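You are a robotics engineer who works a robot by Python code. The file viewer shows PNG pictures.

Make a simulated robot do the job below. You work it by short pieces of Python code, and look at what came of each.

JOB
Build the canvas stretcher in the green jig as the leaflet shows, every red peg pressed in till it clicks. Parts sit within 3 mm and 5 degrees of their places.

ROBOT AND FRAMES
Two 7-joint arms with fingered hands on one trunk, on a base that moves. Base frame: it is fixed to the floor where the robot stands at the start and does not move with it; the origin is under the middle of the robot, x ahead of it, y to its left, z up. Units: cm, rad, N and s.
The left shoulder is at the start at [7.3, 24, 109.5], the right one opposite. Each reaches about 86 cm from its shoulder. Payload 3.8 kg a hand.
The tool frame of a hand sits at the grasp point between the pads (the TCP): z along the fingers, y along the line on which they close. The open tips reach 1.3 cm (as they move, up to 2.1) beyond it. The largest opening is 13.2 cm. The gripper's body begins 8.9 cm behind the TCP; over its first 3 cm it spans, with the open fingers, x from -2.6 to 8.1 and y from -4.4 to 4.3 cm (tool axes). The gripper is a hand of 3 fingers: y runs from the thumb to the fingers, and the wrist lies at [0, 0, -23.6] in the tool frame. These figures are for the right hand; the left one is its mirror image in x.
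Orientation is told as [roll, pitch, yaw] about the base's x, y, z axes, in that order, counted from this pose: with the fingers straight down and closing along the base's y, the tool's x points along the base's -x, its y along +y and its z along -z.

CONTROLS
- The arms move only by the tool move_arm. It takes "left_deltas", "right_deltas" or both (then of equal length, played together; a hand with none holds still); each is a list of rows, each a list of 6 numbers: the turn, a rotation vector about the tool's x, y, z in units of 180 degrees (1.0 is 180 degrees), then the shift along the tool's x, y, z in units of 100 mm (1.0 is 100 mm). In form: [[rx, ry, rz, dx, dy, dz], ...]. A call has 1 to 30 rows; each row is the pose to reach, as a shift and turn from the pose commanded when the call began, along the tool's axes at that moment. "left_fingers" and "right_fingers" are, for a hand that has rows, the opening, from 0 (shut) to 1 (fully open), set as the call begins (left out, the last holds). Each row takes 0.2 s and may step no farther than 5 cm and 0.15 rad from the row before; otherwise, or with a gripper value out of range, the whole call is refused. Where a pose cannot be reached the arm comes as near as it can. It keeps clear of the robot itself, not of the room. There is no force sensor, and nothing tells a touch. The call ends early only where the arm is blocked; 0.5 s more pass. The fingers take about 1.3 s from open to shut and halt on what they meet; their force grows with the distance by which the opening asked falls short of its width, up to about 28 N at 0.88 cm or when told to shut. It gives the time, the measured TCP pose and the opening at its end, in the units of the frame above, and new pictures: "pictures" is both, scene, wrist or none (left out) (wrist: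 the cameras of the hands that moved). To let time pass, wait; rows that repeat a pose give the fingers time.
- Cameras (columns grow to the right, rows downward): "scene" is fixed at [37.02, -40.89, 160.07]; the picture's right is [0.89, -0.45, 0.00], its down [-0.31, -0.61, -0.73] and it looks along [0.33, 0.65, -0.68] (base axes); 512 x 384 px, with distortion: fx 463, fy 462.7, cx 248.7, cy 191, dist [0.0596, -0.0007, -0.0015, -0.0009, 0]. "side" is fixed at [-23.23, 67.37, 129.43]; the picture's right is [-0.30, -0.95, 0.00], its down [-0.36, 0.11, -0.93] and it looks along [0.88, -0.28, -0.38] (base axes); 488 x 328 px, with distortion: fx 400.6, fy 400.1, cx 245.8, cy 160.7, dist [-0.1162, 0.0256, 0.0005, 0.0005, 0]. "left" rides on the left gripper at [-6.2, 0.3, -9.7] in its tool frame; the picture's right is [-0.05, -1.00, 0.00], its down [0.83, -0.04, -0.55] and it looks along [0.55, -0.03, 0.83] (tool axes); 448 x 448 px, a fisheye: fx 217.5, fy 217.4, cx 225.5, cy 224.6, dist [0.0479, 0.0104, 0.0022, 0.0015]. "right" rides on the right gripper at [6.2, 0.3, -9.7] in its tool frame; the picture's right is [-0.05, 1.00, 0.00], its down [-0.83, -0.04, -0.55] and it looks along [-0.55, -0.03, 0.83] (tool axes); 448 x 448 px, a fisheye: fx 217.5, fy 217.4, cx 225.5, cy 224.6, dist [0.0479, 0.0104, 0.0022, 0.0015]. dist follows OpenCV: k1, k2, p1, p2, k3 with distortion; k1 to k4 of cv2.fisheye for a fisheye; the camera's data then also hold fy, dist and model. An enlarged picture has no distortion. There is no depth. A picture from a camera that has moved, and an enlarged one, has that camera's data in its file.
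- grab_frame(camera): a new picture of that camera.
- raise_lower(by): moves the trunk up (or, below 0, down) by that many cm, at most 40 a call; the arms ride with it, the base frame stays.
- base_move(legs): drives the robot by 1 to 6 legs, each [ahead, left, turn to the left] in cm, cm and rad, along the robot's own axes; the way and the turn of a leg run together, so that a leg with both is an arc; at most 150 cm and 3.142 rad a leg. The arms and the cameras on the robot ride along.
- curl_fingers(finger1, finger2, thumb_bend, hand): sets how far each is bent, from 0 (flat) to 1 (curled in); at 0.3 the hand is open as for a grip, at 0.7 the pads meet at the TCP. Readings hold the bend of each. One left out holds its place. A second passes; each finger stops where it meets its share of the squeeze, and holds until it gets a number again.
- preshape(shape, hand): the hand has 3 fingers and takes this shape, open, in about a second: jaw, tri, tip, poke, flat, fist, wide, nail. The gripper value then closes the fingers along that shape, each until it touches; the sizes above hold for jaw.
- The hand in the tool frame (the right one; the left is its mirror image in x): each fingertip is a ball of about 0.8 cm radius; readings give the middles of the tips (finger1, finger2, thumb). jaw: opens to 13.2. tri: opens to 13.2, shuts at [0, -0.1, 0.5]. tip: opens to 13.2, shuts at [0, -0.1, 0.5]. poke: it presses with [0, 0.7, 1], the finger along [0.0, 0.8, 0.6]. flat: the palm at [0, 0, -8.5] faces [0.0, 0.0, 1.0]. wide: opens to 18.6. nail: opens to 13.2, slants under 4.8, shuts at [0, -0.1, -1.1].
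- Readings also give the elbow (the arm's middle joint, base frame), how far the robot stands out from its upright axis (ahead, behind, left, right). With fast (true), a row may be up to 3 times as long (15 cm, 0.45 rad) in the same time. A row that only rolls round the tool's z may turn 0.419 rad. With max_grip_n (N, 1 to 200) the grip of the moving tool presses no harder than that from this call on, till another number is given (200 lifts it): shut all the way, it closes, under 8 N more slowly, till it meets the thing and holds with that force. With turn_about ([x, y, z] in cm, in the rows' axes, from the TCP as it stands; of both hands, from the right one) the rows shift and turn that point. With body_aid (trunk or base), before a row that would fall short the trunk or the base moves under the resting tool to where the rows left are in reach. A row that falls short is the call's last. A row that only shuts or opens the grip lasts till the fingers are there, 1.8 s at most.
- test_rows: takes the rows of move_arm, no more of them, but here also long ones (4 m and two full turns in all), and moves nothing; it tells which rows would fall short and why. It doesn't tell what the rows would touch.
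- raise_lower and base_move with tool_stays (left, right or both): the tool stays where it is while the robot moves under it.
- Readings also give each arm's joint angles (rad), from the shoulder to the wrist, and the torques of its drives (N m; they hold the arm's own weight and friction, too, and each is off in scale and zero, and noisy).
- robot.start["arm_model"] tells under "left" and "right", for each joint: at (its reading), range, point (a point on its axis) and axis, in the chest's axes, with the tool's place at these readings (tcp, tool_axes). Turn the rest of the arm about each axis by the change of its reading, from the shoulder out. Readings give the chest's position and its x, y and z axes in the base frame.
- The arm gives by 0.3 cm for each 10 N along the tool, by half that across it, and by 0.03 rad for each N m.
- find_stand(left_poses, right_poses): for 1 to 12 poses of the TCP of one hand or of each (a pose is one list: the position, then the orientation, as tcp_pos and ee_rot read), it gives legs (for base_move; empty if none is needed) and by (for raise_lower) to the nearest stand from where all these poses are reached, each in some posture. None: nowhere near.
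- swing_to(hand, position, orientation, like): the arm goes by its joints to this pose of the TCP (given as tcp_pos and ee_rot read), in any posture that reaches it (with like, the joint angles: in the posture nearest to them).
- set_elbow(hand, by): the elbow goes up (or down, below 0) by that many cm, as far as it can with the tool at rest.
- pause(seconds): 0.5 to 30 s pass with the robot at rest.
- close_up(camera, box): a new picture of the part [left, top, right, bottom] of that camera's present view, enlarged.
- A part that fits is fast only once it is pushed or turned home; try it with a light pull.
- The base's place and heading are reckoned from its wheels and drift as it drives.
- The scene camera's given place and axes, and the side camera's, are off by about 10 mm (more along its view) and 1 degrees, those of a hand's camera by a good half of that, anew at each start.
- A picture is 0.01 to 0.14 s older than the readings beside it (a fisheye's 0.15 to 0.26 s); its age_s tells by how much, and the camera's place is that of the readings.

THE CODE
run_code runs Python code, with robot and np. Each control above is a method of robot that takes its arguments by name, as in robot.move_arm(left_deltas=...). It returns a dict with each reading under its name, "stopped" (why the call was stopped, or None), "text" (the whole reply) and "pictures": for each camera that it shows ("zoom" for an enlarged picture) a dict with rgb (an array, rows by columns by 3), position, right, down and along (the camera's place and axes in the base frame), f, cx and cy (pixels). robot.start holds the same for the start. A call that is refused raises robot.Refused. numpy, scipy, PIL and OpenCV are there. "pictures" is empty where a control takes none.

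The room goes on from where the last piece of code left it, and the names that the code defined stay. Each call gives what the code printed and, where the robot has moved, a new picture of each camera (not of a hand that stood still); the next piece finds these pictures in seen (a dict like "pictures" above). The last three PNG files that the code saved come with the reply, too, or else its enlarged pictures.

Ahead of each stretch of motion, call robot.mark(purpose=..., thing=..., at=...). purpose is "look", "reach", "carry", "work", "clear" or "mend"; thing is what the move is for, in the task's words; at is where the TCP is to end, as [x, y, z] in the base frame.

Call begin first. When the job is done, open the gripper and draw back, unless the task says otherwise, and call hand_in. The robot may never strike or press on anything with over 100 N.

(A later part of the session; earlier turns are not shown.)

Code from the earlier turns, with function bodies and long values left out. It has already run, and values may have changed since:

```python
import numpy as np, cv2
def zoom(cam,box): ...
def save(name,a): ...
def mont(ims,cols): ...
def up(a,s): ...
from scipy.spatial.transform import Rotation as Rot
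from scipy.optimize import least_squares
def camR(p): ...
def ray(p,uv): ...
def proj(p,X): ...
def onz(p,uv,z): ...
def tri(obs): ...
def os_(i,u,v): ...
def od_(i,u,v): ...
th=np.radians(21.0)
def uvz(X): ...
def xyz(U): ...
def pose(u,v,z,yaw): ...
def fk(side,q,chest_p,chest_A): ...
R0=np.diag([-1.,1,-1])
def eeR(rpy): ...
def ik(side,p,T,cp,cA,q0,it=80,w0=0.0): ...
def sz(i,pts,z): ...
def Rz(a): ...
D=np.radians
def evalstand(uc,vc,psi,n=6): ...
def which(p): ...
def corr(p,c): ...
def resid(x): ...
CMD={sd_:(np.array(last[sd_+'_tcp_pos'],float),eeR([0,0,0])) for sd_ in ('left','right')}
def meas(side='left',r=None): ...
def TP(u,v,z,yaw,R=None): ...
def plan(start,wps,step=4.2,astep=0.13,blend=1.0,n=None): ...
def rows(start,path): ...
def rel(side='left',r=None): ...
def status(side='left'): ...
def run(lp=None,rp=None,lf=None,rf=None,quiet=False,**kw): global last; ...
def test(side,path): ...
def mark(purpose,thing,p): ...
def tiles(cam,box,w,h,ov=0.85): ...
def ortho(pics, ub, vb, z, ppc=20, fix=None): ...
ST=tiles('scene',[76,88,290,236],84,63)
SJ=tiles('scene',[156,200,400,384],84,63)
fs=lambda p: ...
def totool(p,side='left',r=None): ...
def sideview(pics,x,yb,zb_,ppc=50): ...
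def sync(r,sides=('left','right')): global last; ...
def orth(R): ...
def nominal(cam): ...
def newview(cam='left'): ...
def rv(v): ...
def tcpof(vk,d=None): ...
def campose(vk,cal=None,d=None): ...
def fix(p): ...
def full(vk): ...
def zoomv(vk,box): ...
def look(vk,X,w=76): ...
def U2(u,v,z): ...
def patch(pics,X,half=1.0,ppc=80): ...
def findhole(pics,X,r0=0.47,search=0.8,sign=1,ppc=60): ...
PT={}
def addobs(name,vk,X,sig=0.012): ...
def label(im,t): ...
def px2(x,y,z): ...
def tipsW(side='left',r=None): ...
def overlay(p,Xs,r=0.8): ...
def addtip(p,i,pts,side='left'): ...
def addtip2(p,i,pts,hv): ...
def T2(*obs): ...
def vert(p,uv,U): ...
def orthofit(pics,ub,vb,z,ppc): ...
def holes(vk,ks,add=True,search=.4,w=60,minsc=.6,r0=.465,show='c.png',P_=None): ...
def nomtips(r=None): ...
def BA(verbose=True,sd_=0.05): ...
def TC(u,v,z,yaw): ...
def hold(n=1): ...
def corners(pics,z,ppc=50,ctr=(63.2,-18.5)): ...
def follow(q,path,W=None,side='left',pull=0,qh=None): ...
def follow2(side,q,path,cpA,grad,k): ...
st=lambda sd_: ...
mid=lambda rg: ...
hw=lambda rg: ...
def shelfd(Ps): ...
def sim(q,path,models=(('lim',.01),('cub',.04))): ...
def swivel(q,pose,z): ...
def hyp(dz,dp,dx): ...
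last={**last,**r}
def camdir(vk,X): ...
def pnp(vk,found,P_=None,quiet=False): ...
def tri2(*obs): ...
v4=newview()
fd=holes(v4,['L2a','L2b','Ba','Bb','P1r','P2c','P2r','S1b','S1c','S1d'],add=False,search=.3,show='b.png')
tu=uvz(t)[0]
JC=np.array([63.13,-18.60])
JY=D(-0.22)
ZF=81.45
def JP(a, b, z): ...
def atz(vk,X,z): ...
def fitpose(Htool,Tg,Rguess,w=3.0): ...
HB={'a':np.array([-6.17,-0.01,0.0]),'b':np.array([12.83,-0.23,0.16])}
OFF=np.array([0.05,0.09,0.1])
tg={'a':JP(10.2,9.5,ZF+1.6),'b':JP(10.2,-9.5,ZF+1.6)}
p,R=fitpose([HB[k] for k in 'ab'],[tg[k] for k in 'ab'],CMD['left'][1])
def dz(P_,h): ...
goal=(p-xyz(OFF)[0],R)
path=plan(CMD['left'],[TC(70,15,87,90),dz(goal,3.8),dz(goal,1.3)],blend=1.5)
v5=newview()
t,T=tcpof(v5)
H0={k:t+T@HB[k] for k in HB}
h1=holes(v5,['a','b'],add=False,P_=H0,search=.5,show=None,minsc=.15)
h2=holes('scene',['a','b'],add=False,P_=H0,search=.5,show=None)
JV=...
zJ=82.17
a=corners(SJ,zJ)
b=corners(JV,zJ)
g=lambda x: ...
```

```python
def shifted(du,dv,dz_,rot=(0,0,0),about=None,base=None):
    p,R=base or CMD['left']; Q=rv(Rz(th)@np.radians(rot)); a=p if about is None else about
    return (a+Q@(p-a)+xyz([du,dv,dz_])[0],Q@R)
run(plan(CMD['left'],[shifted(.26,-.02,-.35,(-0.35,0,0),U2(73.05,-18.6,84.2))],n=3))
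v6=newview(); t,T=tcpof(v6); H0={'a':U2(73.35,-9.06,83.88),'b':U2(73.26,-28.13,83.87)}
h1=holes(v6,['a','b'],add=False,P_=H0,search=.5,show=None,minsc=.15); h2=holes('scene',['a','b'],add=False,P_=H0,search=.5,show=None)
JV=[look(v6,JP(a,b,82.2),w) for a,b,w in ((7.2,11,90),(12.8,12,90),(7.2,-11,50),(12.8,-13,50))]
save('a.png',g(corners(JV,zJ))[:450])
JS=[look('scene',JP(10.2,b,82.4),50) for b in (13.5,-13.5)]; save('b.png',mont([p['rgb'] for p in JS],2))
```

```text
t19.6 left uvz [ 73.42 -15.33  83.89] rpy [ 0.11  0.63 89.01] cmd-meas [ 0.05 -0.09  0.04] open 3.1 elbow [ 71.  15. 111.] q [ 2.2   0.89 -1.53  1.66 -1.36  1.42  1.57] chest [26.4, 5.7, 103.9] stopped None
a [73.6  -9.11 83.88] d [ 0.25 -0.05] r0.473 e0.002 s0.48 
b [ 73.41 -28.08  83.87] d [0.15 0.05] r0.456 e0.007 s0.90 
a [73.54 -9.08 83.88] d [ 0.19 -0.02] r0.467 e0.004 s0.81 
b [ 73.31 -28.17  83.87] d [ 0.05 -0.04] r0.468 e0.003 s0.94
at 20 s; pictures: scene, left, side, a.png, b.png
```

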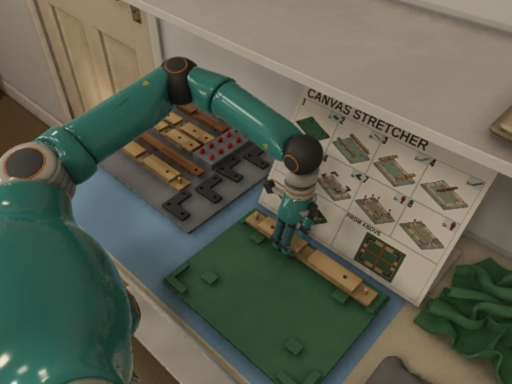

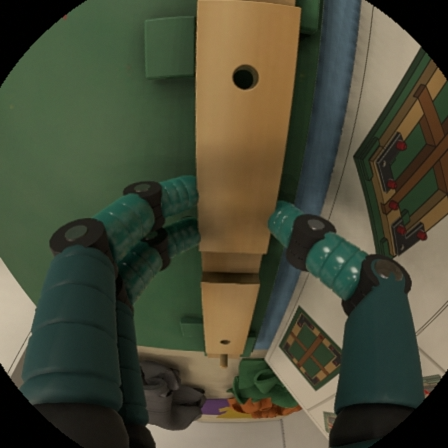

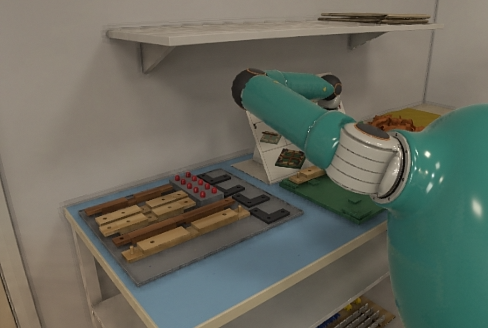

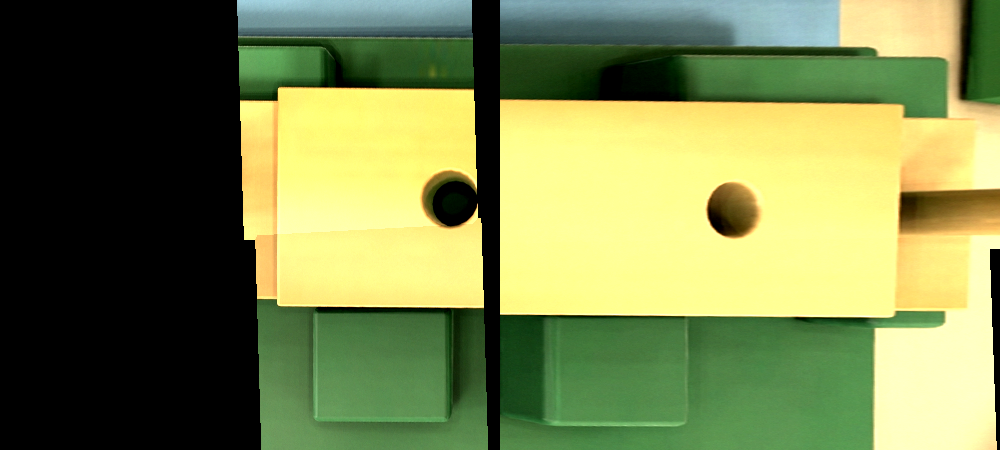

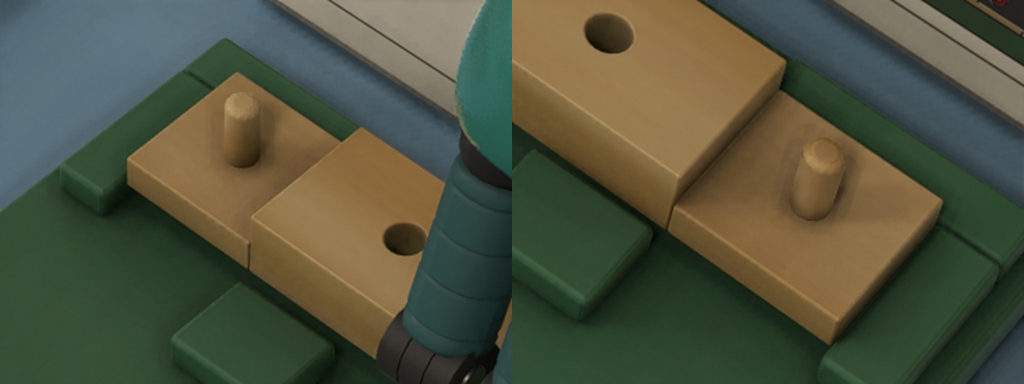

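```python
c=U2(73.4,-18.6,83.9)
A_=shifted(-.115,.03,0.0,(-0.2,0,.15),c)
run([A_,A_]+plan(A_,[dz(A_,-.9)],n=4)+[dz(A_,-.9)])
v7=newview(); H0={'a':JP(10.2,9.5,83.0),'b':JP(10.2,-9.5,83.0)}
h1=holes(v7,['a','b'],add=False,P_=H0,search=.5,show=None,minsc=.15); h2=holes('scene',['a','b'],add=False,P_=H0,search=.5,show=None)
JV=[look(v7,JP(a,b,82.2),w) for a,b,w in ((7.2,11,90),(12.8,12,90),(7.2,-11,50),(12.8,-13,50))]
save('a.png',g(corners(JV,zJ))[:450])
JS=[look('scene',JP(10.2,b,82.4),50) for b in (13.5,-13.5)]; save('b.png',mont([p['rgb'] for p in JS],2))
```

```text
t21.1 left uvz [ 73.3  -15.31  83.27] rpy [-0.17  1.03 89.01] cmd-meas [ 0.04 -0.08 -0.25] open 3.08 elbow [ 71.  14. 111.] q [ 2.19  0.89 -1.53  1.67 -1.38  1.4   1.58] chest [26.38, 5.7, 103.9] stopped None
a [73.49 -9.08 83.  ] d [0.12 0.06] r0.486 e0.002 s0.49 
b [ 73.36 -28.8   83.  ] d [ 0.07 -0.66] r0.477 e0.006 s0.48 
a [73.53 -9.   83.  ] d [0.17 0.14] r0.469 e0.004 s0.79 
b [ 73.46 -28.07  83.  ] d [0.17 0.07] r0.469 e0.003 s0.94
at 21 s; pictures: scene, left, side, a.png, b.png
```

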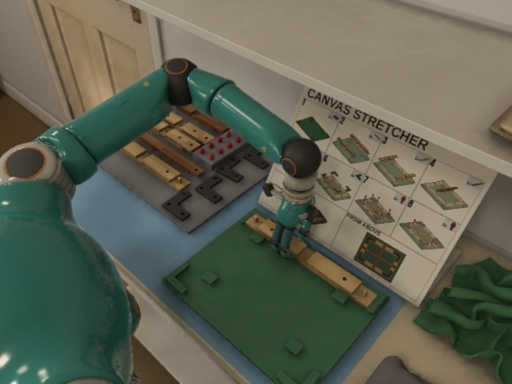

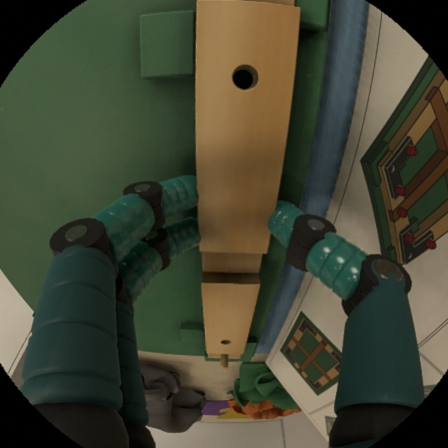

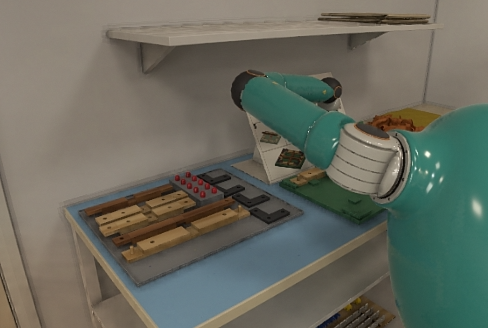

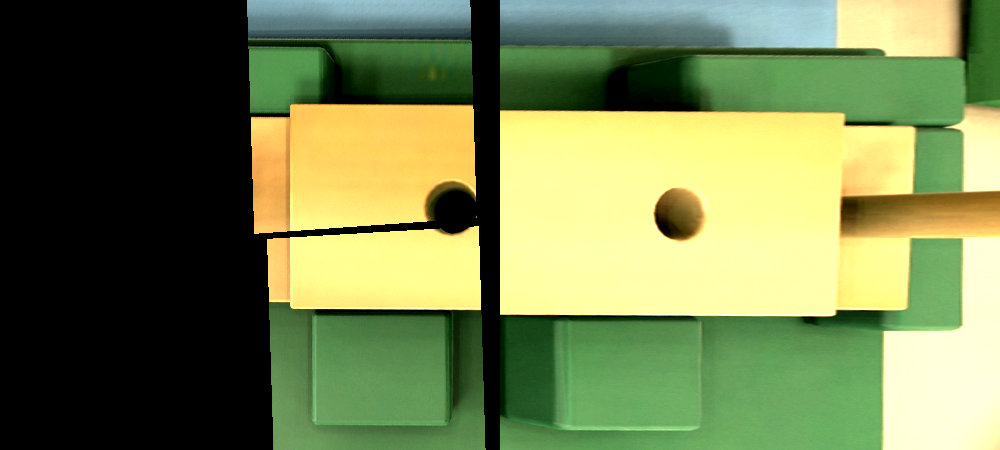

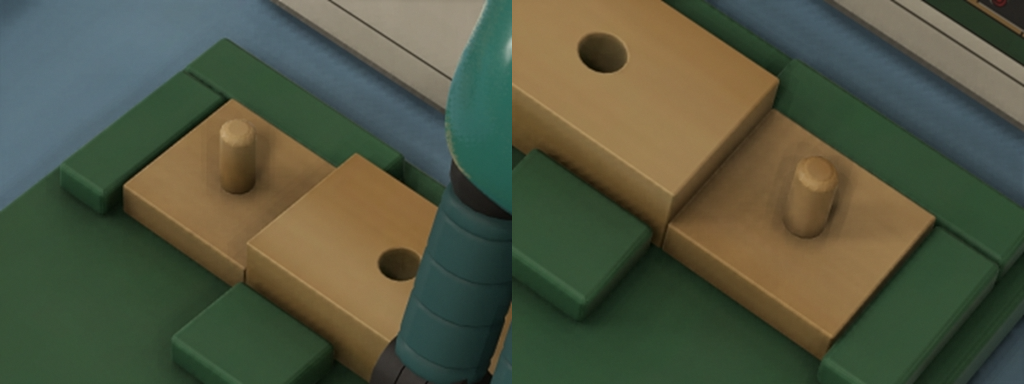

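```python
ZF=81.6
mark('clear','first long bar',dz(CMD['left'],3.5))
P0=dz(CMD['left'],.15)
run([P0],lf=0.36,quiet=True)
mark('reach','second long bar',TP(70.7,36.1,82.45,90))
path=plan(CMD['left'],[dz(P0,3.8),TC(71,20,87,90),TC(70.8,36.1,86.2,90),TC(70.8,36.1,84.2,90)],blend=1.2)
run(path+[path[-1]],lf=0.31)
v8=newview(); fd=holes(v8,['L2a','L2b','Ba','Bb','P1c','P1f','P2c'],add=True,search=.5,minsc=.4); pnp(v8,fd)
H0={'Fa':JP(10.2,9.5,83.2),'Fb':JP(10.2,-9.5,83.2)}; fs_=holes('scene',list(H0),P_=H0,show=None)
```

```text
t25.7 left uvz [70.74 36.   84.06] rpy [-0.    0.29 90.04] cmd-meas [0.01 0.01 0.04] open 4.23 elbow [ 43.  47. 113.] q [ 2.06  2.34 -1.71  2.05 -1.37  1.39  0.49] chest [26.28, 5.77, 103.98] stopped None
L2a [70.76 42.29 82.38] d [-0.12 -0.04] r0.463 e0.003 s0.68 
L2b [70.66 23.36 82.39] d [-0.15  0.04] r0.461 e0.007 s0.90 
Ba [76.18 46.95 82.38] d [-0.12 -0.07] r0.463 e0.003 s0.72 
Bb [76.01 18.64 82.38] d [-0.18  0.04] r0.456 e0.006 s0.74 
P1c [64.03 15.11 81.38] d [-0.13  0.13] r0.464 e0.007 s0.79 
P1f [68.7  15.18 81.38] d [-0.16  0.09] r0.463 e0.006 s0.82 
P2c [73.1  13.57 81.38] d [-0.17  0.05] r0.466 e0.006 s0.86 
pnp l25.70 res {'L2a': 0.007, 'L2b': 0.003, 'Ba': 0.006, 'Bb': 0.001, 'P1c': 0.007, 'P1f': 0.007, 'P2c': 0.007} 
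   true [70.87 36.04 84.11] true-cmd [0.12 0.03 0.01] rot [-0.29  0.1   0.15]
Fa [73.4  -9.12 83.2 ] d [0.03 0.01] r0.466 e0.003 s0.91 
Fb [ 73.33 -28.13  83.2 ] d [0.04 0.01] r0.466 e0.003 s0.92
at 26 s; pictures: scene, left, side, c.png
```

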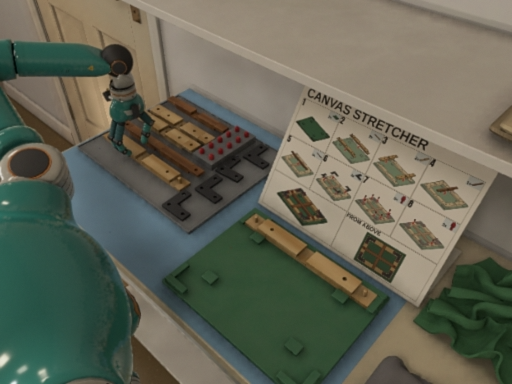

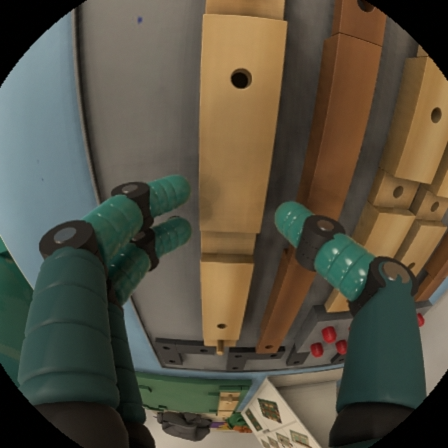

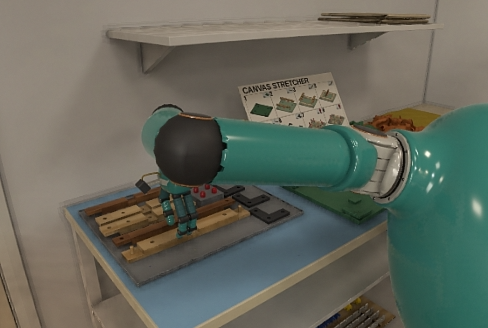

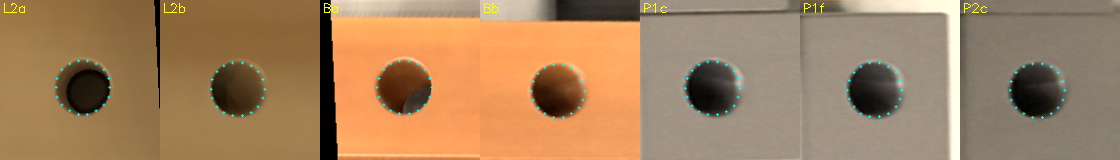

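```python
OFF=np.array([0.11,0.04,0.02])
run(plan(CMD['left'],[TC(70.6,36.05,83.3,90),TC(70.53,36.05,82.85,90),TC(70.35,36.05,82.42,90)],step=.7,blend=.5),quiet=True)
run(hold(1),lf=0)
v9=newview(); fd=holes(v9,['Bb','P1c','P1f','P2c','P2r','Ba'],add=False,search=.5,minsc=.4,show='a.png'); pnp(v9,fd)
H0={k:PT['L2'+k]+xyz([-.5,0,0])[0] for k in 'ab'}
h1=holes(v9,['a','b'],add=False,P_=H0,search=.5,minsc=.15,show='b.png'); h2=holes('scene',['a','b'],add=False,P_=H0,search=.5,show=None)
t,T=tcpof(v9); HB={k:T.T@(h1[k]-t) for k in h1}; print(HB)
```

```text
t28.0 left uvz [70.22 35.98 82.52] rpy [-0.    0.29 90.04] cmd-meas [ 0.02  0.03 -0.12] open 3.7 elbow [ 43.  47. 113.] q [ 2.04  2.34 -1.75  2.08 -1.39  1.34  0.49] chest [26.28, 5.77, 103.98] stopped None
Bb [76.09 18.4  82.38] d [-0.1 -0.2] r0.462 e0.006 s0.69 
P1c [63.99 14.82 81.38] d [-0.17 -0.16] r0.472 e0.007 s0.77 
P1f [68.71 14.89 81.38] d [-0.15 -0.19] r0.469 e0.007 s0.71 
P2c [73.15 13.29 81.38] d [-0.12 -0.23] r0.473 e0.005 s0.83 
P2r [73.12  8.56 81.38] d [-0.13 -0.26] r0.476 e0.005 s0.76 
Ba [76.25 46.97 82.38] d [-0.05 -0.04] r0.464 e0.001 s0.52 
pnp l28.00 res {'Bb': 0.002, 'P1c': 0.004, 'P1f': 0.004, 'P2c': 0.005, 'P2r': 0.002, 'Ba': 0.003} 
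   true [70.32 36.02 82.48] true-cmd [0.08 0.01 0.08] rot [-0.24  0.04  0.16]
a [70.7  42.3  82.38] d [ 0.32 -0.02] r0.467 e0.002 s0.45 
b [70.74 23.29 82.39] d [ 0.44 -0.02] r0.464 e0.008 s0.86 
a [70.83 42.04 82.38] d [ 0.44 -0.29] r0.426 e0.013 s0.19 BAD
b [70.76 23.28 82.39] d [ 0.46 -0.03] r0.464 e0.004 s0.91 
{'a': array([-6.28, -0.4 ,  0.07]), 'b': array([12.73, -0.39,  0.15])}
at 28 s; pictures: scene, left, side, a.png, b.png
```

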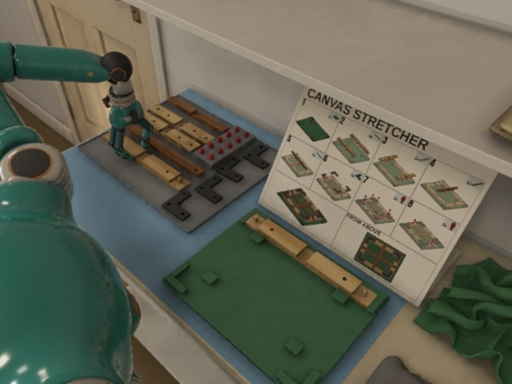

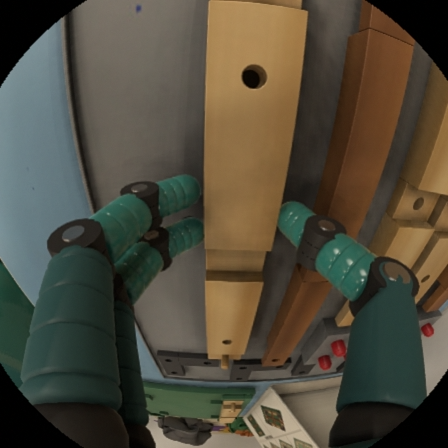

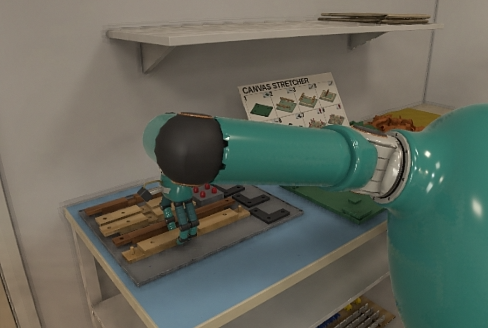

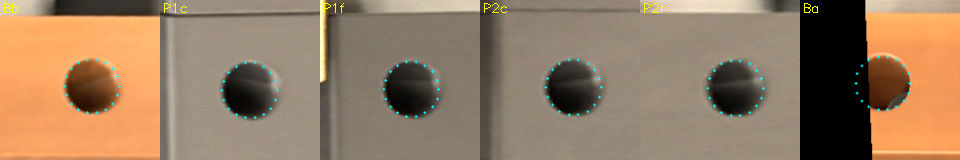

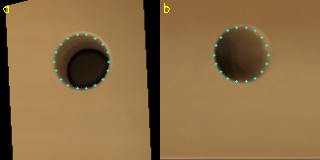

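```python
print(last['left_fingertips'],last['left_bend'],last['left_joint torques'])
zs_=look('scene',CMD['left'][0],50); zz=look(v9,tipsW(),150); save('a.png',mont([zs_['rgb'],zz['rgb']],2))
print(robot.test_rows(left_deltas=[[0,0,0,0,0,0]])['text'])
```

```text
[[-1.17, 2.34, 0.46], [1.23, 2.1, 0.51], [0.06, -3.09, 0.36]] [0.6, 0.62, 0.57] [0.33, 0.77, 5.89, -0.4, 0.05, -0.15, -0.03]
every row is in reach
left fingertips at the last pose, as now bent (base frame): [[50.0, 59.0, 82.0], [51.1, 56.9, 82.0], [55.5, 59.9, 82.1]]
at 28 s; pictures: scene, side, a.png
```

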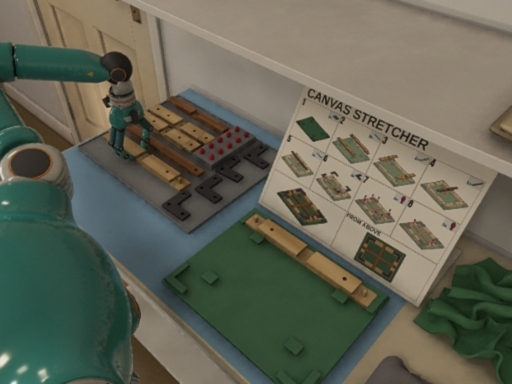

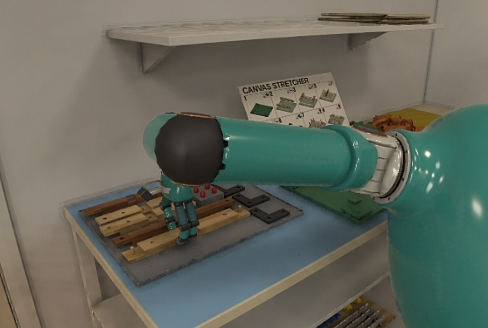

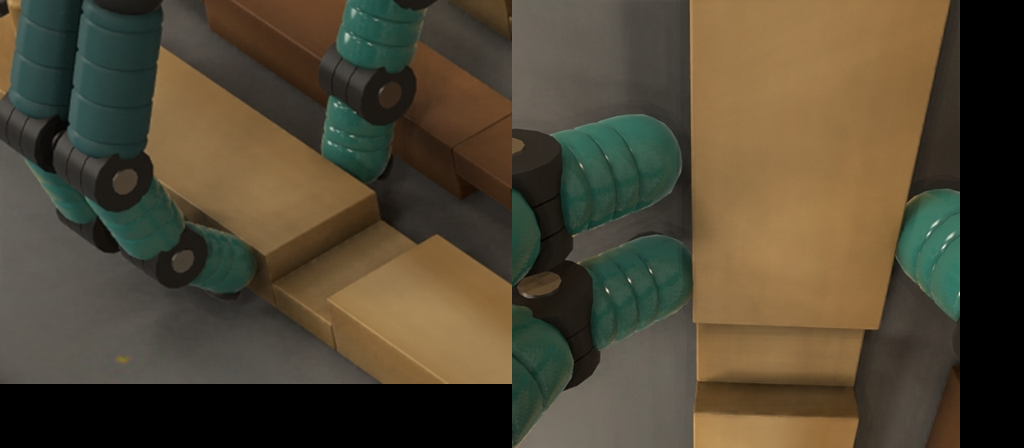

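```python
run(hold(3))
print(last['left_fingertips'],last['left_bend'])
v9=newview(); zz=look(v9,tipsW(),150); save('a.png',zz['rgb'])
```

```text
t28.8 left uvz [70.24 35.98 82.48] rpy [-0.    0.29 90.04] cmd-meas [ 0.    0.03 -0.08] open 3.36 elbow [ 43.  47. 113.] q [ 2.04  2.34 -1.75  2.07 -1.39  1.33  0.49] chest [26.28, 5.77, 103.98] stopped None
[[-1.16, 2.13, 0.37], [1.17, 1.99, 0.49], [0.02, -2.58, 0.26]] [0.63, 0.63, 0.58]
at 29 s; pictures: scene, left, side, a.png
```

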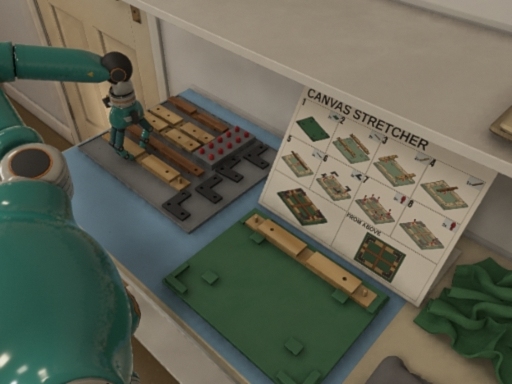

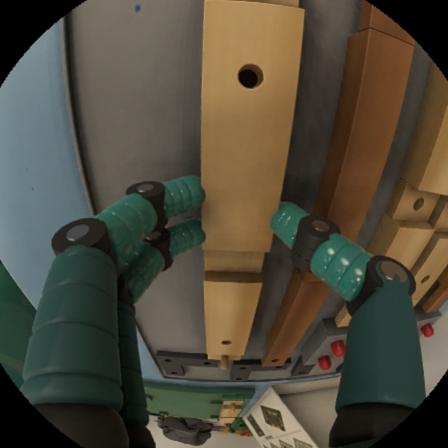

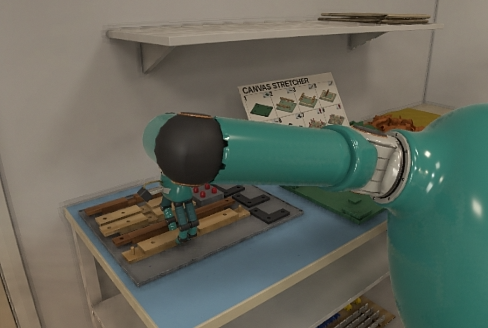

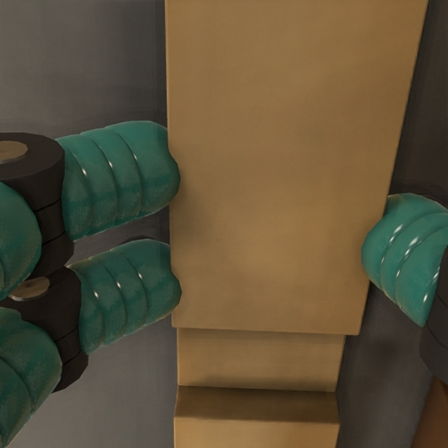

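```python
fd=holes(v9,['Bb','P1c','P1f','P2c','P2r','Ba'],add=False,search=.5,minsc=.4,show=None); pnp(v9,fd)
H0={k:PT['L2'+k]+xyz([-.3,0,0])[0] for k in 'ab'}
h1=holes(v9,['a','b'],add=False,P_=H0,search=.5,minsc=.15,show=None)
t,T=tcpof(v9); HB={k:T.T@(h1[k]-t) for k in h1}; HB['b'][2]+=.1; HB['a'][2]-=.05; print(HB)
tg={'a':JP(-10.2,9.5,ZF+1.6),'b':JP(-10.2,-9.5,ZF+1.6)}
p,R=fitpose([HB[k] for k in 'ab'],[tg[k] for k in 'ab'],CMD['left'][1]); print(uvz(p),Rot.from_matrix(Rz(-th)@R@R0.T).as_euler('xyz',degrees=True))
goal=(p-xyz([-.05,0.03,-.05])[0],R)
mark('carry','second long bar',goal)
path=plan(CMD['left'],[TC(70.3,36,87,90),TC(67,6,87,90),dz(goal,3.6),dz(goal,1.0)],blend=1.3); path+=[path[-1]]; sim(last['left_joint angles'],path); tt=test('left',path); print(tt)
if 'every row' in tt: run(path)
v10=newview(); t,T=tcpof(v10); H0={k:t+T@HB[k] for k in HB}
h1=holes(v10,['a','b'],add=False,P_=H0,search=.5,show=None,minsc=.15); h2=holes('scene',['a','b'],add=False,P_=H0,search=.5,show=None)
print({k:uvz(tg[k])[0] for k in tg})
JV=[look(v10,JP(a,b,82.2),w) for a,b,w in ((-7.2,11,100),(-12.8,12,100),(-7.2,-11,50),(-12.8,-13,50),(7.2,-11,50),(10.2,-11,50),(7.2,11,60))]
save('b.png',g(corners(JV,zJ)))
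JS=[look('scene',JP(-10.2,b,82.4),56) for b in (13.5,-13.5)]; save('a.png',mont([p['rgb'] for p in JS],2))
```

```text
Bb [76.07 18.41 82.38] d [-0.11 -0.2 ] r0.463 e0.007 s0.69 
P1c [63.98 14.84 81.38] d [-0.18 -0.15] r0.469 e0.006 s0.76 
P1f [68.7  14.91 81.38] d [-0.16 -0.18] r0.467 e0.008 s0.71 
P2c [73.13 13.31 81.38] d [-0.13 -0.21] r0.467 e0.008 s0.84 
P2r [73.11  8.59 81.38] d [-0.15 -0.24] r0.472 e0.007 s0.76 
Ba [76.25 46.97 82.38] d [-0.05 -0.04] r0.464 e0.001 s0.49 
pnp l28.80 res {'Bb': 0.004, 'P1c': 0.002, 'P1f': 0.004, 'P2c': 0.004, 'P2r': 0.001, 'Ba': 0.003} 
   true [70.34 36.03 82.44] true-cmd [0.1  0.02 0.04] rot [-0.25  0.03  0.18]
a [70.58 42.31 82.38] d [ 0.   -0.02] r0.468 e0.002 s0.47 
b [70.71 23.24 82.39] d [ 0.2  -0.07] r0.465 e0.005 s0.90 
{'a': array([-6.28, -0.26, -0.02]), 'b': array([12.78, -0.33,  0.21])}
[[ 52.66 -15.31  83.26]] [ 0.    0.7  89.58]
   lim min dist 8.9 at row 13/18 elbow [ 71.  15. 113.] end elbow [ 70.   9. 112.] q [ 2.25  0.72 -1.42  2.18 -1.41  1.41  2.29]
   cub min dist 9.7 at row 14/18 elbow [ 70.  11. 112.] end elbow [ 70.   9. 111.] q [ 2.22  0.72 -1.39  2.18 -1.42  1.43  2.29]
every row is in reach
left 
t32.6 left uvz [ 52.8  -15.4   84.28] rpy [-0.17  0.52 89.58] cmd-meas [-0.09  0.07  0.03] open 3.34 elbow [ 70.   9. 114.] q [ 2.31  0.73 -1.47  2.18 -1.38  1.36  2.28] chest [26.28, 5.77, 103.98] stopped None
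a [53.15 -9.14 84.24] d [ 0.05 -0.02] r0.472 e0.002 s0.51 
b [ 53.05 -27.97  84.18] d [0.01 0.22] r0.453 e0.006 s0.91 
a [52.63 -8.81 84.24] d [-0.48  0.31] r0.445 e0.011 s0.23 BAD
b [ 52.9  -28.02  84.18] d [-0.14  0.18] r0.468 e0.001 s0.95 
{'a': array([52.97, -9.06, 83.2 ]), 'b': array([ 52.89, -28.06,  83.2 ])}
at 33 s; pictures: scene, left, side, b.png, a.png
```

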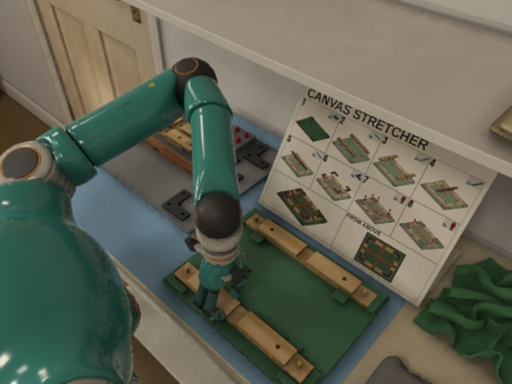

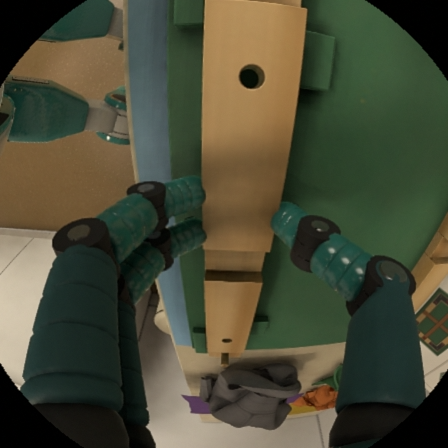

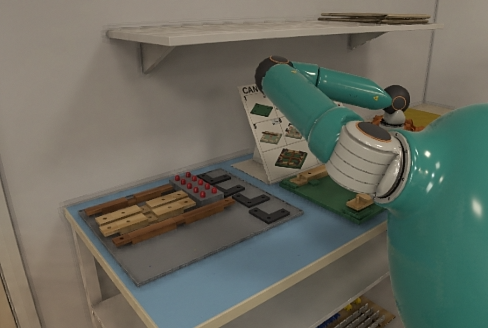

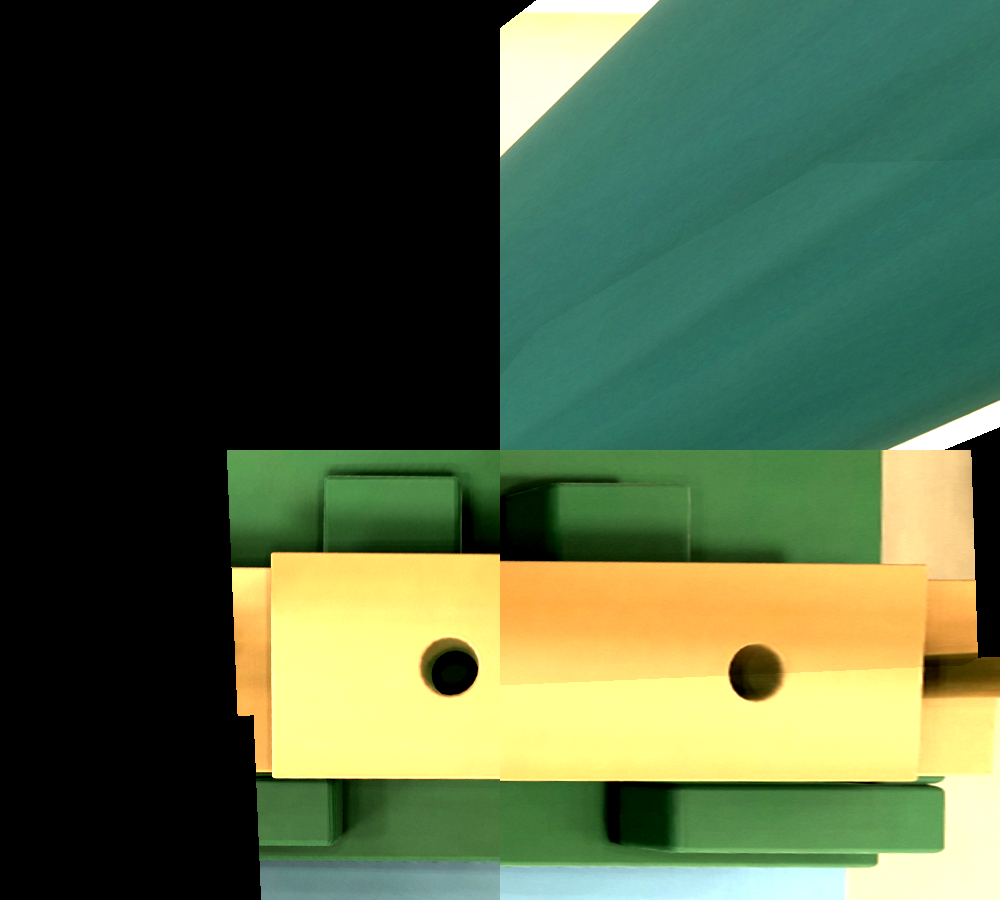

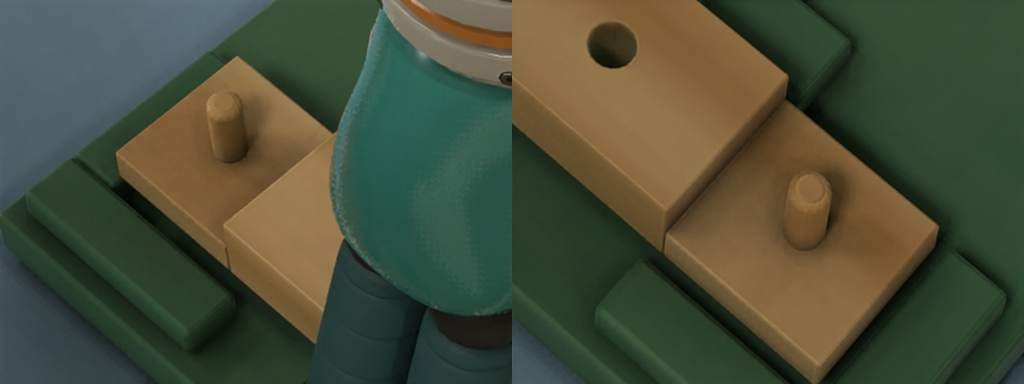

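```python
A_=shifted(-.08,-.07,0.0)
run([A_]+plan(A_,[dz(A_,-1.15)],n=5)+[dz(A_,-1.15)])
v11=newview(); H0=tg
h1=holes(v11,['a','b'],add=False,P_=H0,search=.5,show=None,minsc=.15); h2=holes('scene',['b'],add=False,P_=H0,search=.5,show=None)
JS=[look('scene',JP(-10.2,b,82.4),56) for b in (13.5,-13.5)]; save('a.png',mont([p['rgb'] for p in JS],2))
```

```text
t34.1 left uvz [ 52.47 -15.45  83.33] rpy [-0.17  0.57 89.58] cmd-meas [ 0.16  0.04 -0.17] open 3.33 elbow [ 70.   9. 113.] q [ 2.31  0.72 -1.5   2.18 -1.4   1.33  2.29] chest [26.4, 5.8, 103.66] stopped None
a [52.84 -9.18 83.2 ] d [-0.12 -0.12] r0.472 e0.002 s0.50 
b [ 52.73 -28.34  83.2 ] d [-0.16 -0.28] r0.466 e0.004 s0.92 
b [ 52.8  -28.04  83.2 ] d [-0.1   0.02] r0.468 e0.002 s0.96
at 34 s; pictures: scene, left, side, a.png
```

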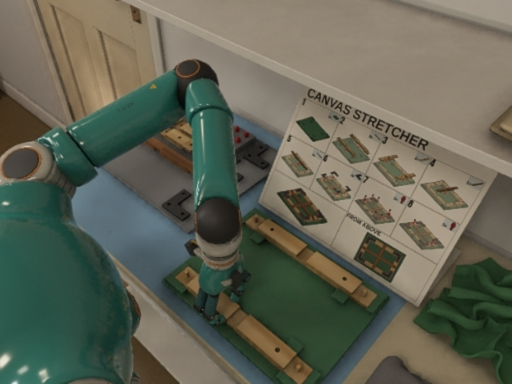

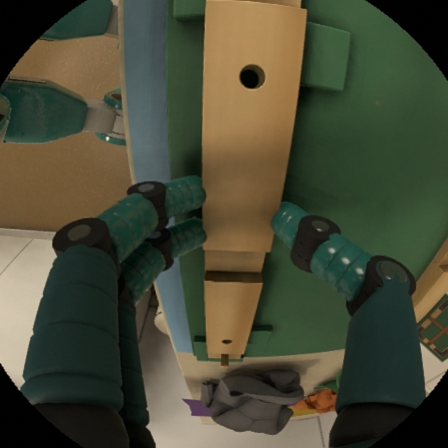

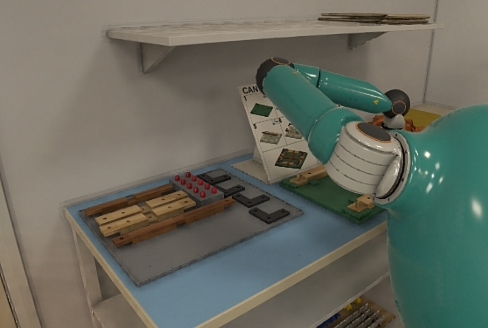

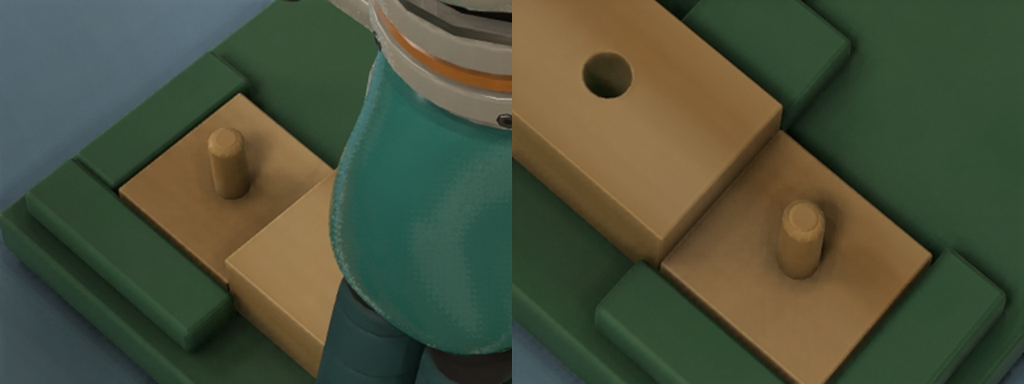

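```python
A_=shifted(.10,-.03,0.10,(0,0,.1))
run([A_,A_],quiet=True)
h2=holes('scene',['b'],add=False,P_=tg,search=.5,show=None)
mark('clear','second long bar',dz(CMD['left'],3.5))
run([A_],lf=0.37,quiet=True)
print({k:uvz(PT[k])[0] for k in ('S1a','S1b','S1c','S1d','S2b','S2c','Ba','Bb')})
mark('reach','first short bar',TP(81.5,40.5,82.45,90))
path=plan(CMD['left'],[dz(A_,3.8),TC(67,6,87,90),TC(81.6,40.5,87,90),TC(81.6,40.5,84.2,90)],blend=1.3); path+=[path[-1]]; sim(last['left_joint angles'],path); tt=test('left',path); print(tt)
if 'every row' in tt: run(path,lf=0.30)
v12=newview(); fd=holes(v12,['S1a','S1b','S1c','S1d','S2a','S2b','S2c','S2d','Ba','Bb'],add=True,search=.5,minsc=.4); pnp(v12,fd)
H0={'Na':JP(-10.2,9.5,83.2),'Nb':JP(-10.2,-9.5,83.2),'Fa':JP(10.2,9.5,83.2),'Fb':JP(10.2,-9.5,83.2)}; fs_=holes('scene',list(H0),P_=H0,show=None,add=False)
```

```text
b [ 52.85 -27.99  83.2 ] d [-0.04  0.07] r0.468 e0.002 s0.96 
{'S1a': array([82.31, 47.49, 82.39]), 'S1b': array([82.29, 42.79, 82.39]), 'S1c': array([82.24, 31.78, 82.39]), 'S1d': array([82.22, 27.08, 82.39]), 'S2b': array([87.03, 42.06, 82.38]), 'S2c': array([87.04, 31.04, 82.39]), 'Ba': array([76.3 , 47.01, 82.38]), 'Bb': array([76.19, 18.61, 82.38])}
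   lim min dist 7.2 at row 1/20 elbow [ 70.  12. 115.] end elbow [ 52.  45. 113.] q [ 1.87  2.06 -1.6   1.54 -1.26  1.37  0.24]
   cub min dist 7.2 at row 1/20 elbow [ 70.  12. 115.] end elbow [ 52.  45. 113.] q [ 1.8   2.06 -1.54  1.54 -1.25  1.36  0.23]
every row is in reach
left 
t40.1 left uvz [81.57 40.46 84.23] rpy [-0.06 -0.11 90.1 ] cmd-meas [-0.08  0.   -0.05] open 3.82 elbow [ 52.  45. 113.] q [ 1.93  2.05 -1.66  1.54 -1.27  1.37  0.24] chest [26.37, 5.68, 104.04] stopped None
S1a [82.21 47.5  82.39] d [-0.09  0.01] r0.474 e0.003 s0.87 
S1b [82.2  42.72 82.39] d [-0.08 -0.07] r0.472 e0.002 s0.86 
S1c [82.16 31.62 82.39] d [-0.08 -0.16] r0.468 e0.006 s0.94 
S1d [82.14 26.9  82.39] d [-0.08 -0.18] r0.465 e0.008 s0.90 
S2a [87.01 46.74 82.39] d [-0.01 -0.01] r0.474 e0.002 s0.92 
S2b [87.01 41.97 82.38] d [-0.02 -0.09] r0.473 e0.004 s0.97 
S2c [87.01 30.86 82.39] d [-0.03 -0.18] r0.467 e0.005 s0.92 
S2d [87.01 26.14 82.38] d [-0.03 -0.2 ] r0.462 e0.008 s0.89 
Ba [76.11 47.01 82.38] d [-0.18 -0.01] r0.487 e0.003 s0.81 
Bb [76.08 18.46 82.38] d [-0.11 -0.15] r0.464 e0.007 s0.70 
pnp l40.10 res {'S1a': 0.012, 'S1b': 0.003, 'S1c': 0.006, 'S1d': 0.004, 'S2a': 0.005, 'S2b': 0.016, 'S2c': 0.002, 'S2d': 0.005, 'Ba': 0.007, 'Bb': 0.004} 
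   true [81.67 40.49 84.09] true-cmd [ 0.18  0.03 -0.09] rot [-0.09  0.02  0.05]
Na [52.95 -8.98 83.2 ] d [-0.02  0.08] r0.467 e0.001 s0.92 
Nb [ 52.89 -27.98  83.2 ] d [-0.    0.08] r0.467 e0.002 s0.93 
Fa [73.4  -9.12 83.2 ] d [0.03 0.01] r0.466 e0.003 s0.91 
Fb [ 73.33 -28.13  83.2 ] d [0.04 0.01] r0.466 e0.003 s0.92
at 40 s; pictures: scene, left, side, c.png
```

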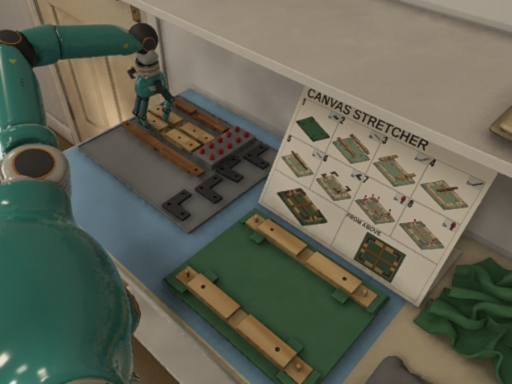

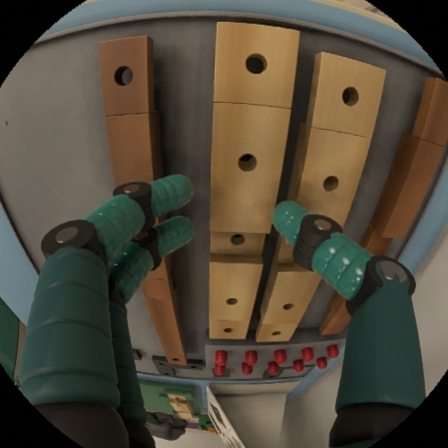

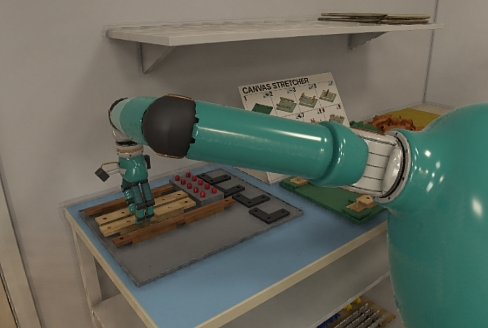

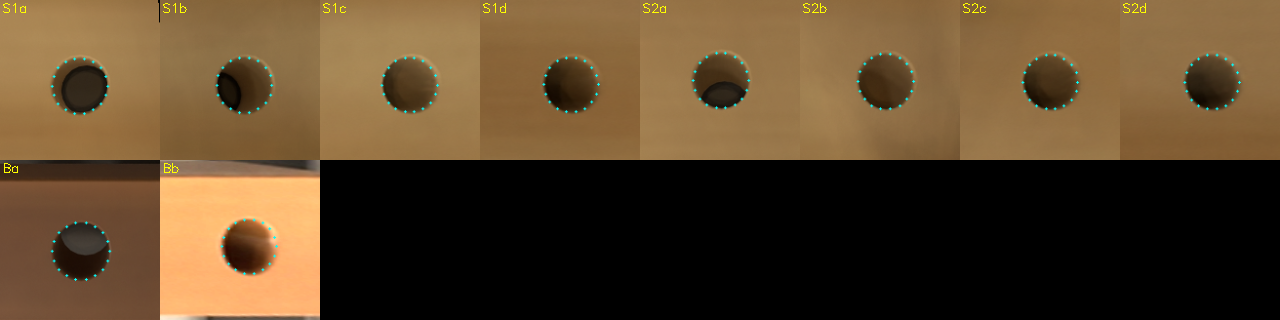

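```python
BA()
pics=[look(v12,U2(u,v,82.4),110) for u,v in ((88,44),(93,41),(93,34),(86,36),(93,28))]
im=ortho(pics,(80,98),(24,50),82.39,36,fix); im2=ortho(ST,(80,98),(24,50),82.39,36,fix)
save('a.png',im); save('b.png',im2)
print(uvz(tcpof(v12)[0]),{k:uvz(PT[k])[0] for k in ('S1b','S2a','S2b','S2c','S2d')}, last['left_fingertips'])
```

```text
scene 28 rms 0.007 max 0.019 L1a 
l6.00 16 rms 0.004 max 0.008 L1a ('drot', array([-0.01, -0.01,  0.04]), 'true-read', array([-0.21,  0.1 ,  0.1 ]), 'true-cmd', array([-0.21,  0.1 ,  0.1 ]), array([-0.02, -0.01,  0.04]))
l9.70 6 rms 0.006 max 0.011 L1a ('drot', array([ 0.04,  0.13, -0.04]), 'true-read', array([-0.04, -0.11, -0.15]), 'true-cmd', array([-0.06,  0.09, -0.  ]), array([0.03, 0.05, 0.05]))
l15.20 7 rms 0.003 max 0.004 S1c ('drot', array([ 0.08, -0.04, -0.06]), 'true-read', array([ 0.07, -0.01,  0.1 ]), 'true-cmd', array([0.05, 0.07, 0.18]), array([ 0.06, -0.13,  0.03]))
l25.70 7 rms 0.003 max 0.006 P2c ('drot', array([-0.02,  0.07,  0.1 ]), 'true-read', array([0.08, 0.03, 0.06]), 'true-cmd', array([0.06, 0.02, 0.02]), array([-0.28,  0.07,  0.14]))
l40.10 10 rms 0.002 max 0.003 Bb ('drot', array([-0.13, -0.  , -0.03]), 'true-read', array([ 0.04,  0.  , -0.11]), 'true-cmd', array([ 0.12, -0.  , -0.06]), array([-0.  , -0.01,  0.07]))
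scene [-0.7   0.14  0.43] [ 0.05  0.28 -0.7 ] +- [0.07 0.08 0.22] [0.4  0.15 0.22]
left [-0.01 -0.26  0.35] [0.7  0.33 0.96] +- [0.1  0.1  0.22] [0.03 0.03 0.04]
right [-0.  0.  0.] [0. 0. 0.] +- [0.47 0.47 0.47] [0.55 0.55 0.55]
tip radius 0.814 z {'bar': 82.408, 'pl': 81.409} dist [19.03, 19.02, 28.4, 20.41, 20.41]
[[81.61 40.46 84.12]] {'S1b': array([82.22, 42.76, 82.41]), 'S2a': array([86.95, 46.73, 82.41]), 'S2b': array([86.97, 42.02, 82.41]), 'S2c': array([86.98, 31.02, 82.41]), 'S2d': array([86.99, 26.32, 82.41])} [[-1.22, 2.83, 0.57], [1.22, 2.8, 0.62], [-0.02, -2.88, 0.42]]
at 40 s; pictures: a.png, b.png
```

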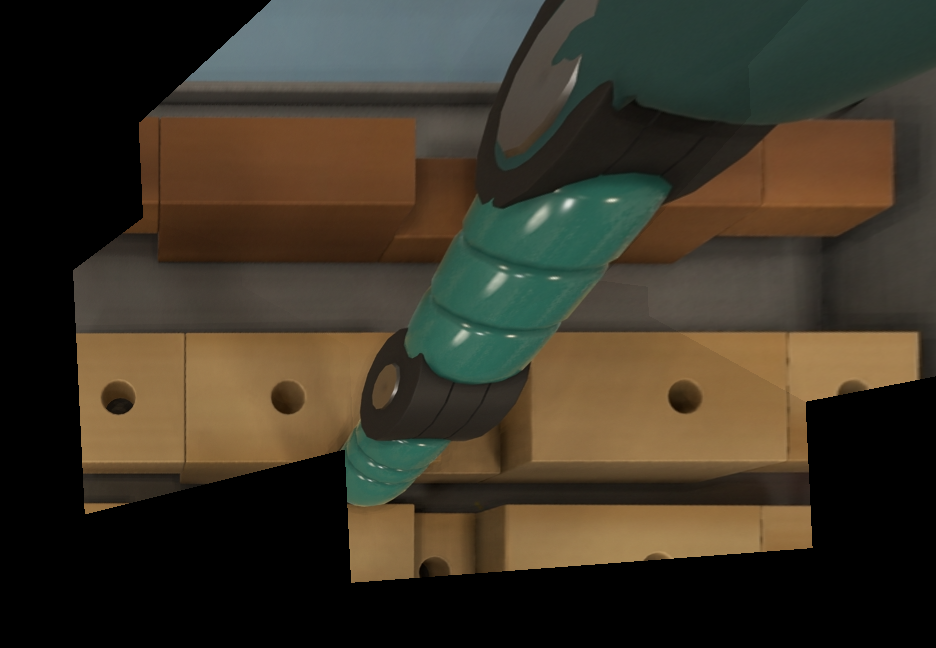

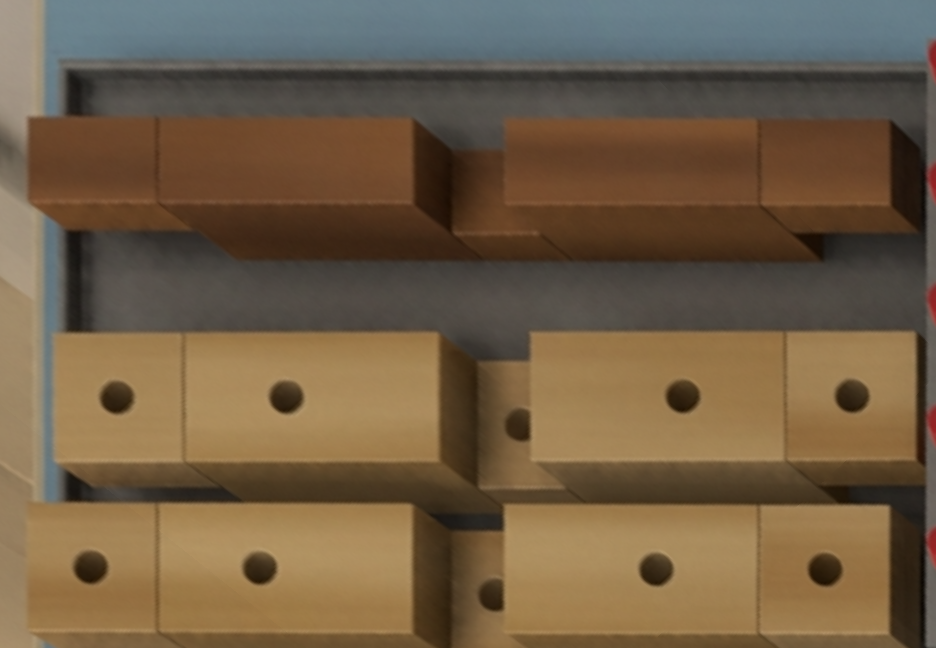

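```python
OFF=np.array([0.12,0.0,-0.03])
mark('reach','first short bar',TP(88.1,39.65,82.46,90))
run(plan(CMD['left'],[TC(83,40.3,84.4,90),TC(87.35,39.65,84.3,90),TC(87.35,39.65,83.5,90)],step=1.6,blend=.6),lf=0.28)
print(last['left_fingertips'])
v13=newview(); fd=holes(v13,['S1a','S1b','S1c','S2a','S2b','S2c','S2d','Bb'],add=False,search=.5,minsc=.4); pnp(v13,fd)
zs_=look('scene',CMD['left'][0],44); zz=look(v13,tipsW(),150); save('a.png',mont([zs_['rgb'],zz['rgb']],2))
```

```text
t41.7 left uvz [87.27 39.61 83.5 ] rpy [-0.17  0.   90.1 ] cmd-meas [-0.04  0.04  0.03] open 3.66 elbow [ 58.  42. 112.] q [ 1.9   1.86 -1.63  1.28 -1.24  1.39  0.17] chest [26.37, 5.68, 104.04] stopped None
[[-1.2, 2.68, 0.48], [1.14, 2.68, 0.61], [0.0, -2.79, 0.41]]
S1a [82.2  47.5  82.41] d [-0.04  0.03] r0.470 e0.004 s0.96 
S1b [82.18 42.86 82.41] d [-0.04  0.09] r0.469 e0.005 s0.95 
S1c [82.15 31.98 82.41] d [-0.04  0.22] r0.462 e0.006 s0.91 
S2a [86.86 46.77 82.41] d [-0.1   0.05] r0.465 e0.005 s0.47 
S2b [86.87 42.12 82.41] d [-0.1   0.09] r0.462 e0.003 s0.84 
S2c [86.89 31.23 82.41] d [-0.09  0.22] r0.457 e0.005 s0.92 
S2d [86.9  26.57 82.41] d [-0.09  0.25] r0.457 e0.008 s0.90 
Bb [76.27 18.27 82.41] d [ 0.13 -0.31] r0.446 e0.020 s0.15 BAD
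pnp l41.70 res {'S1a': 0.004, 'S1b': 0.004, 'S1c': 0.003, 'S2a': 0.001, 'S2b': 0.004, 'S2c': 0.004, 'S2d': 0.005} 
   true [87.36 39.54 83.6 ] true-cmd [ 0.13 -0.11  0.07] rot [ 0.01 -0.08  0.08]
at 42 s; pictures: scene, left, side, c.png, a.png
```

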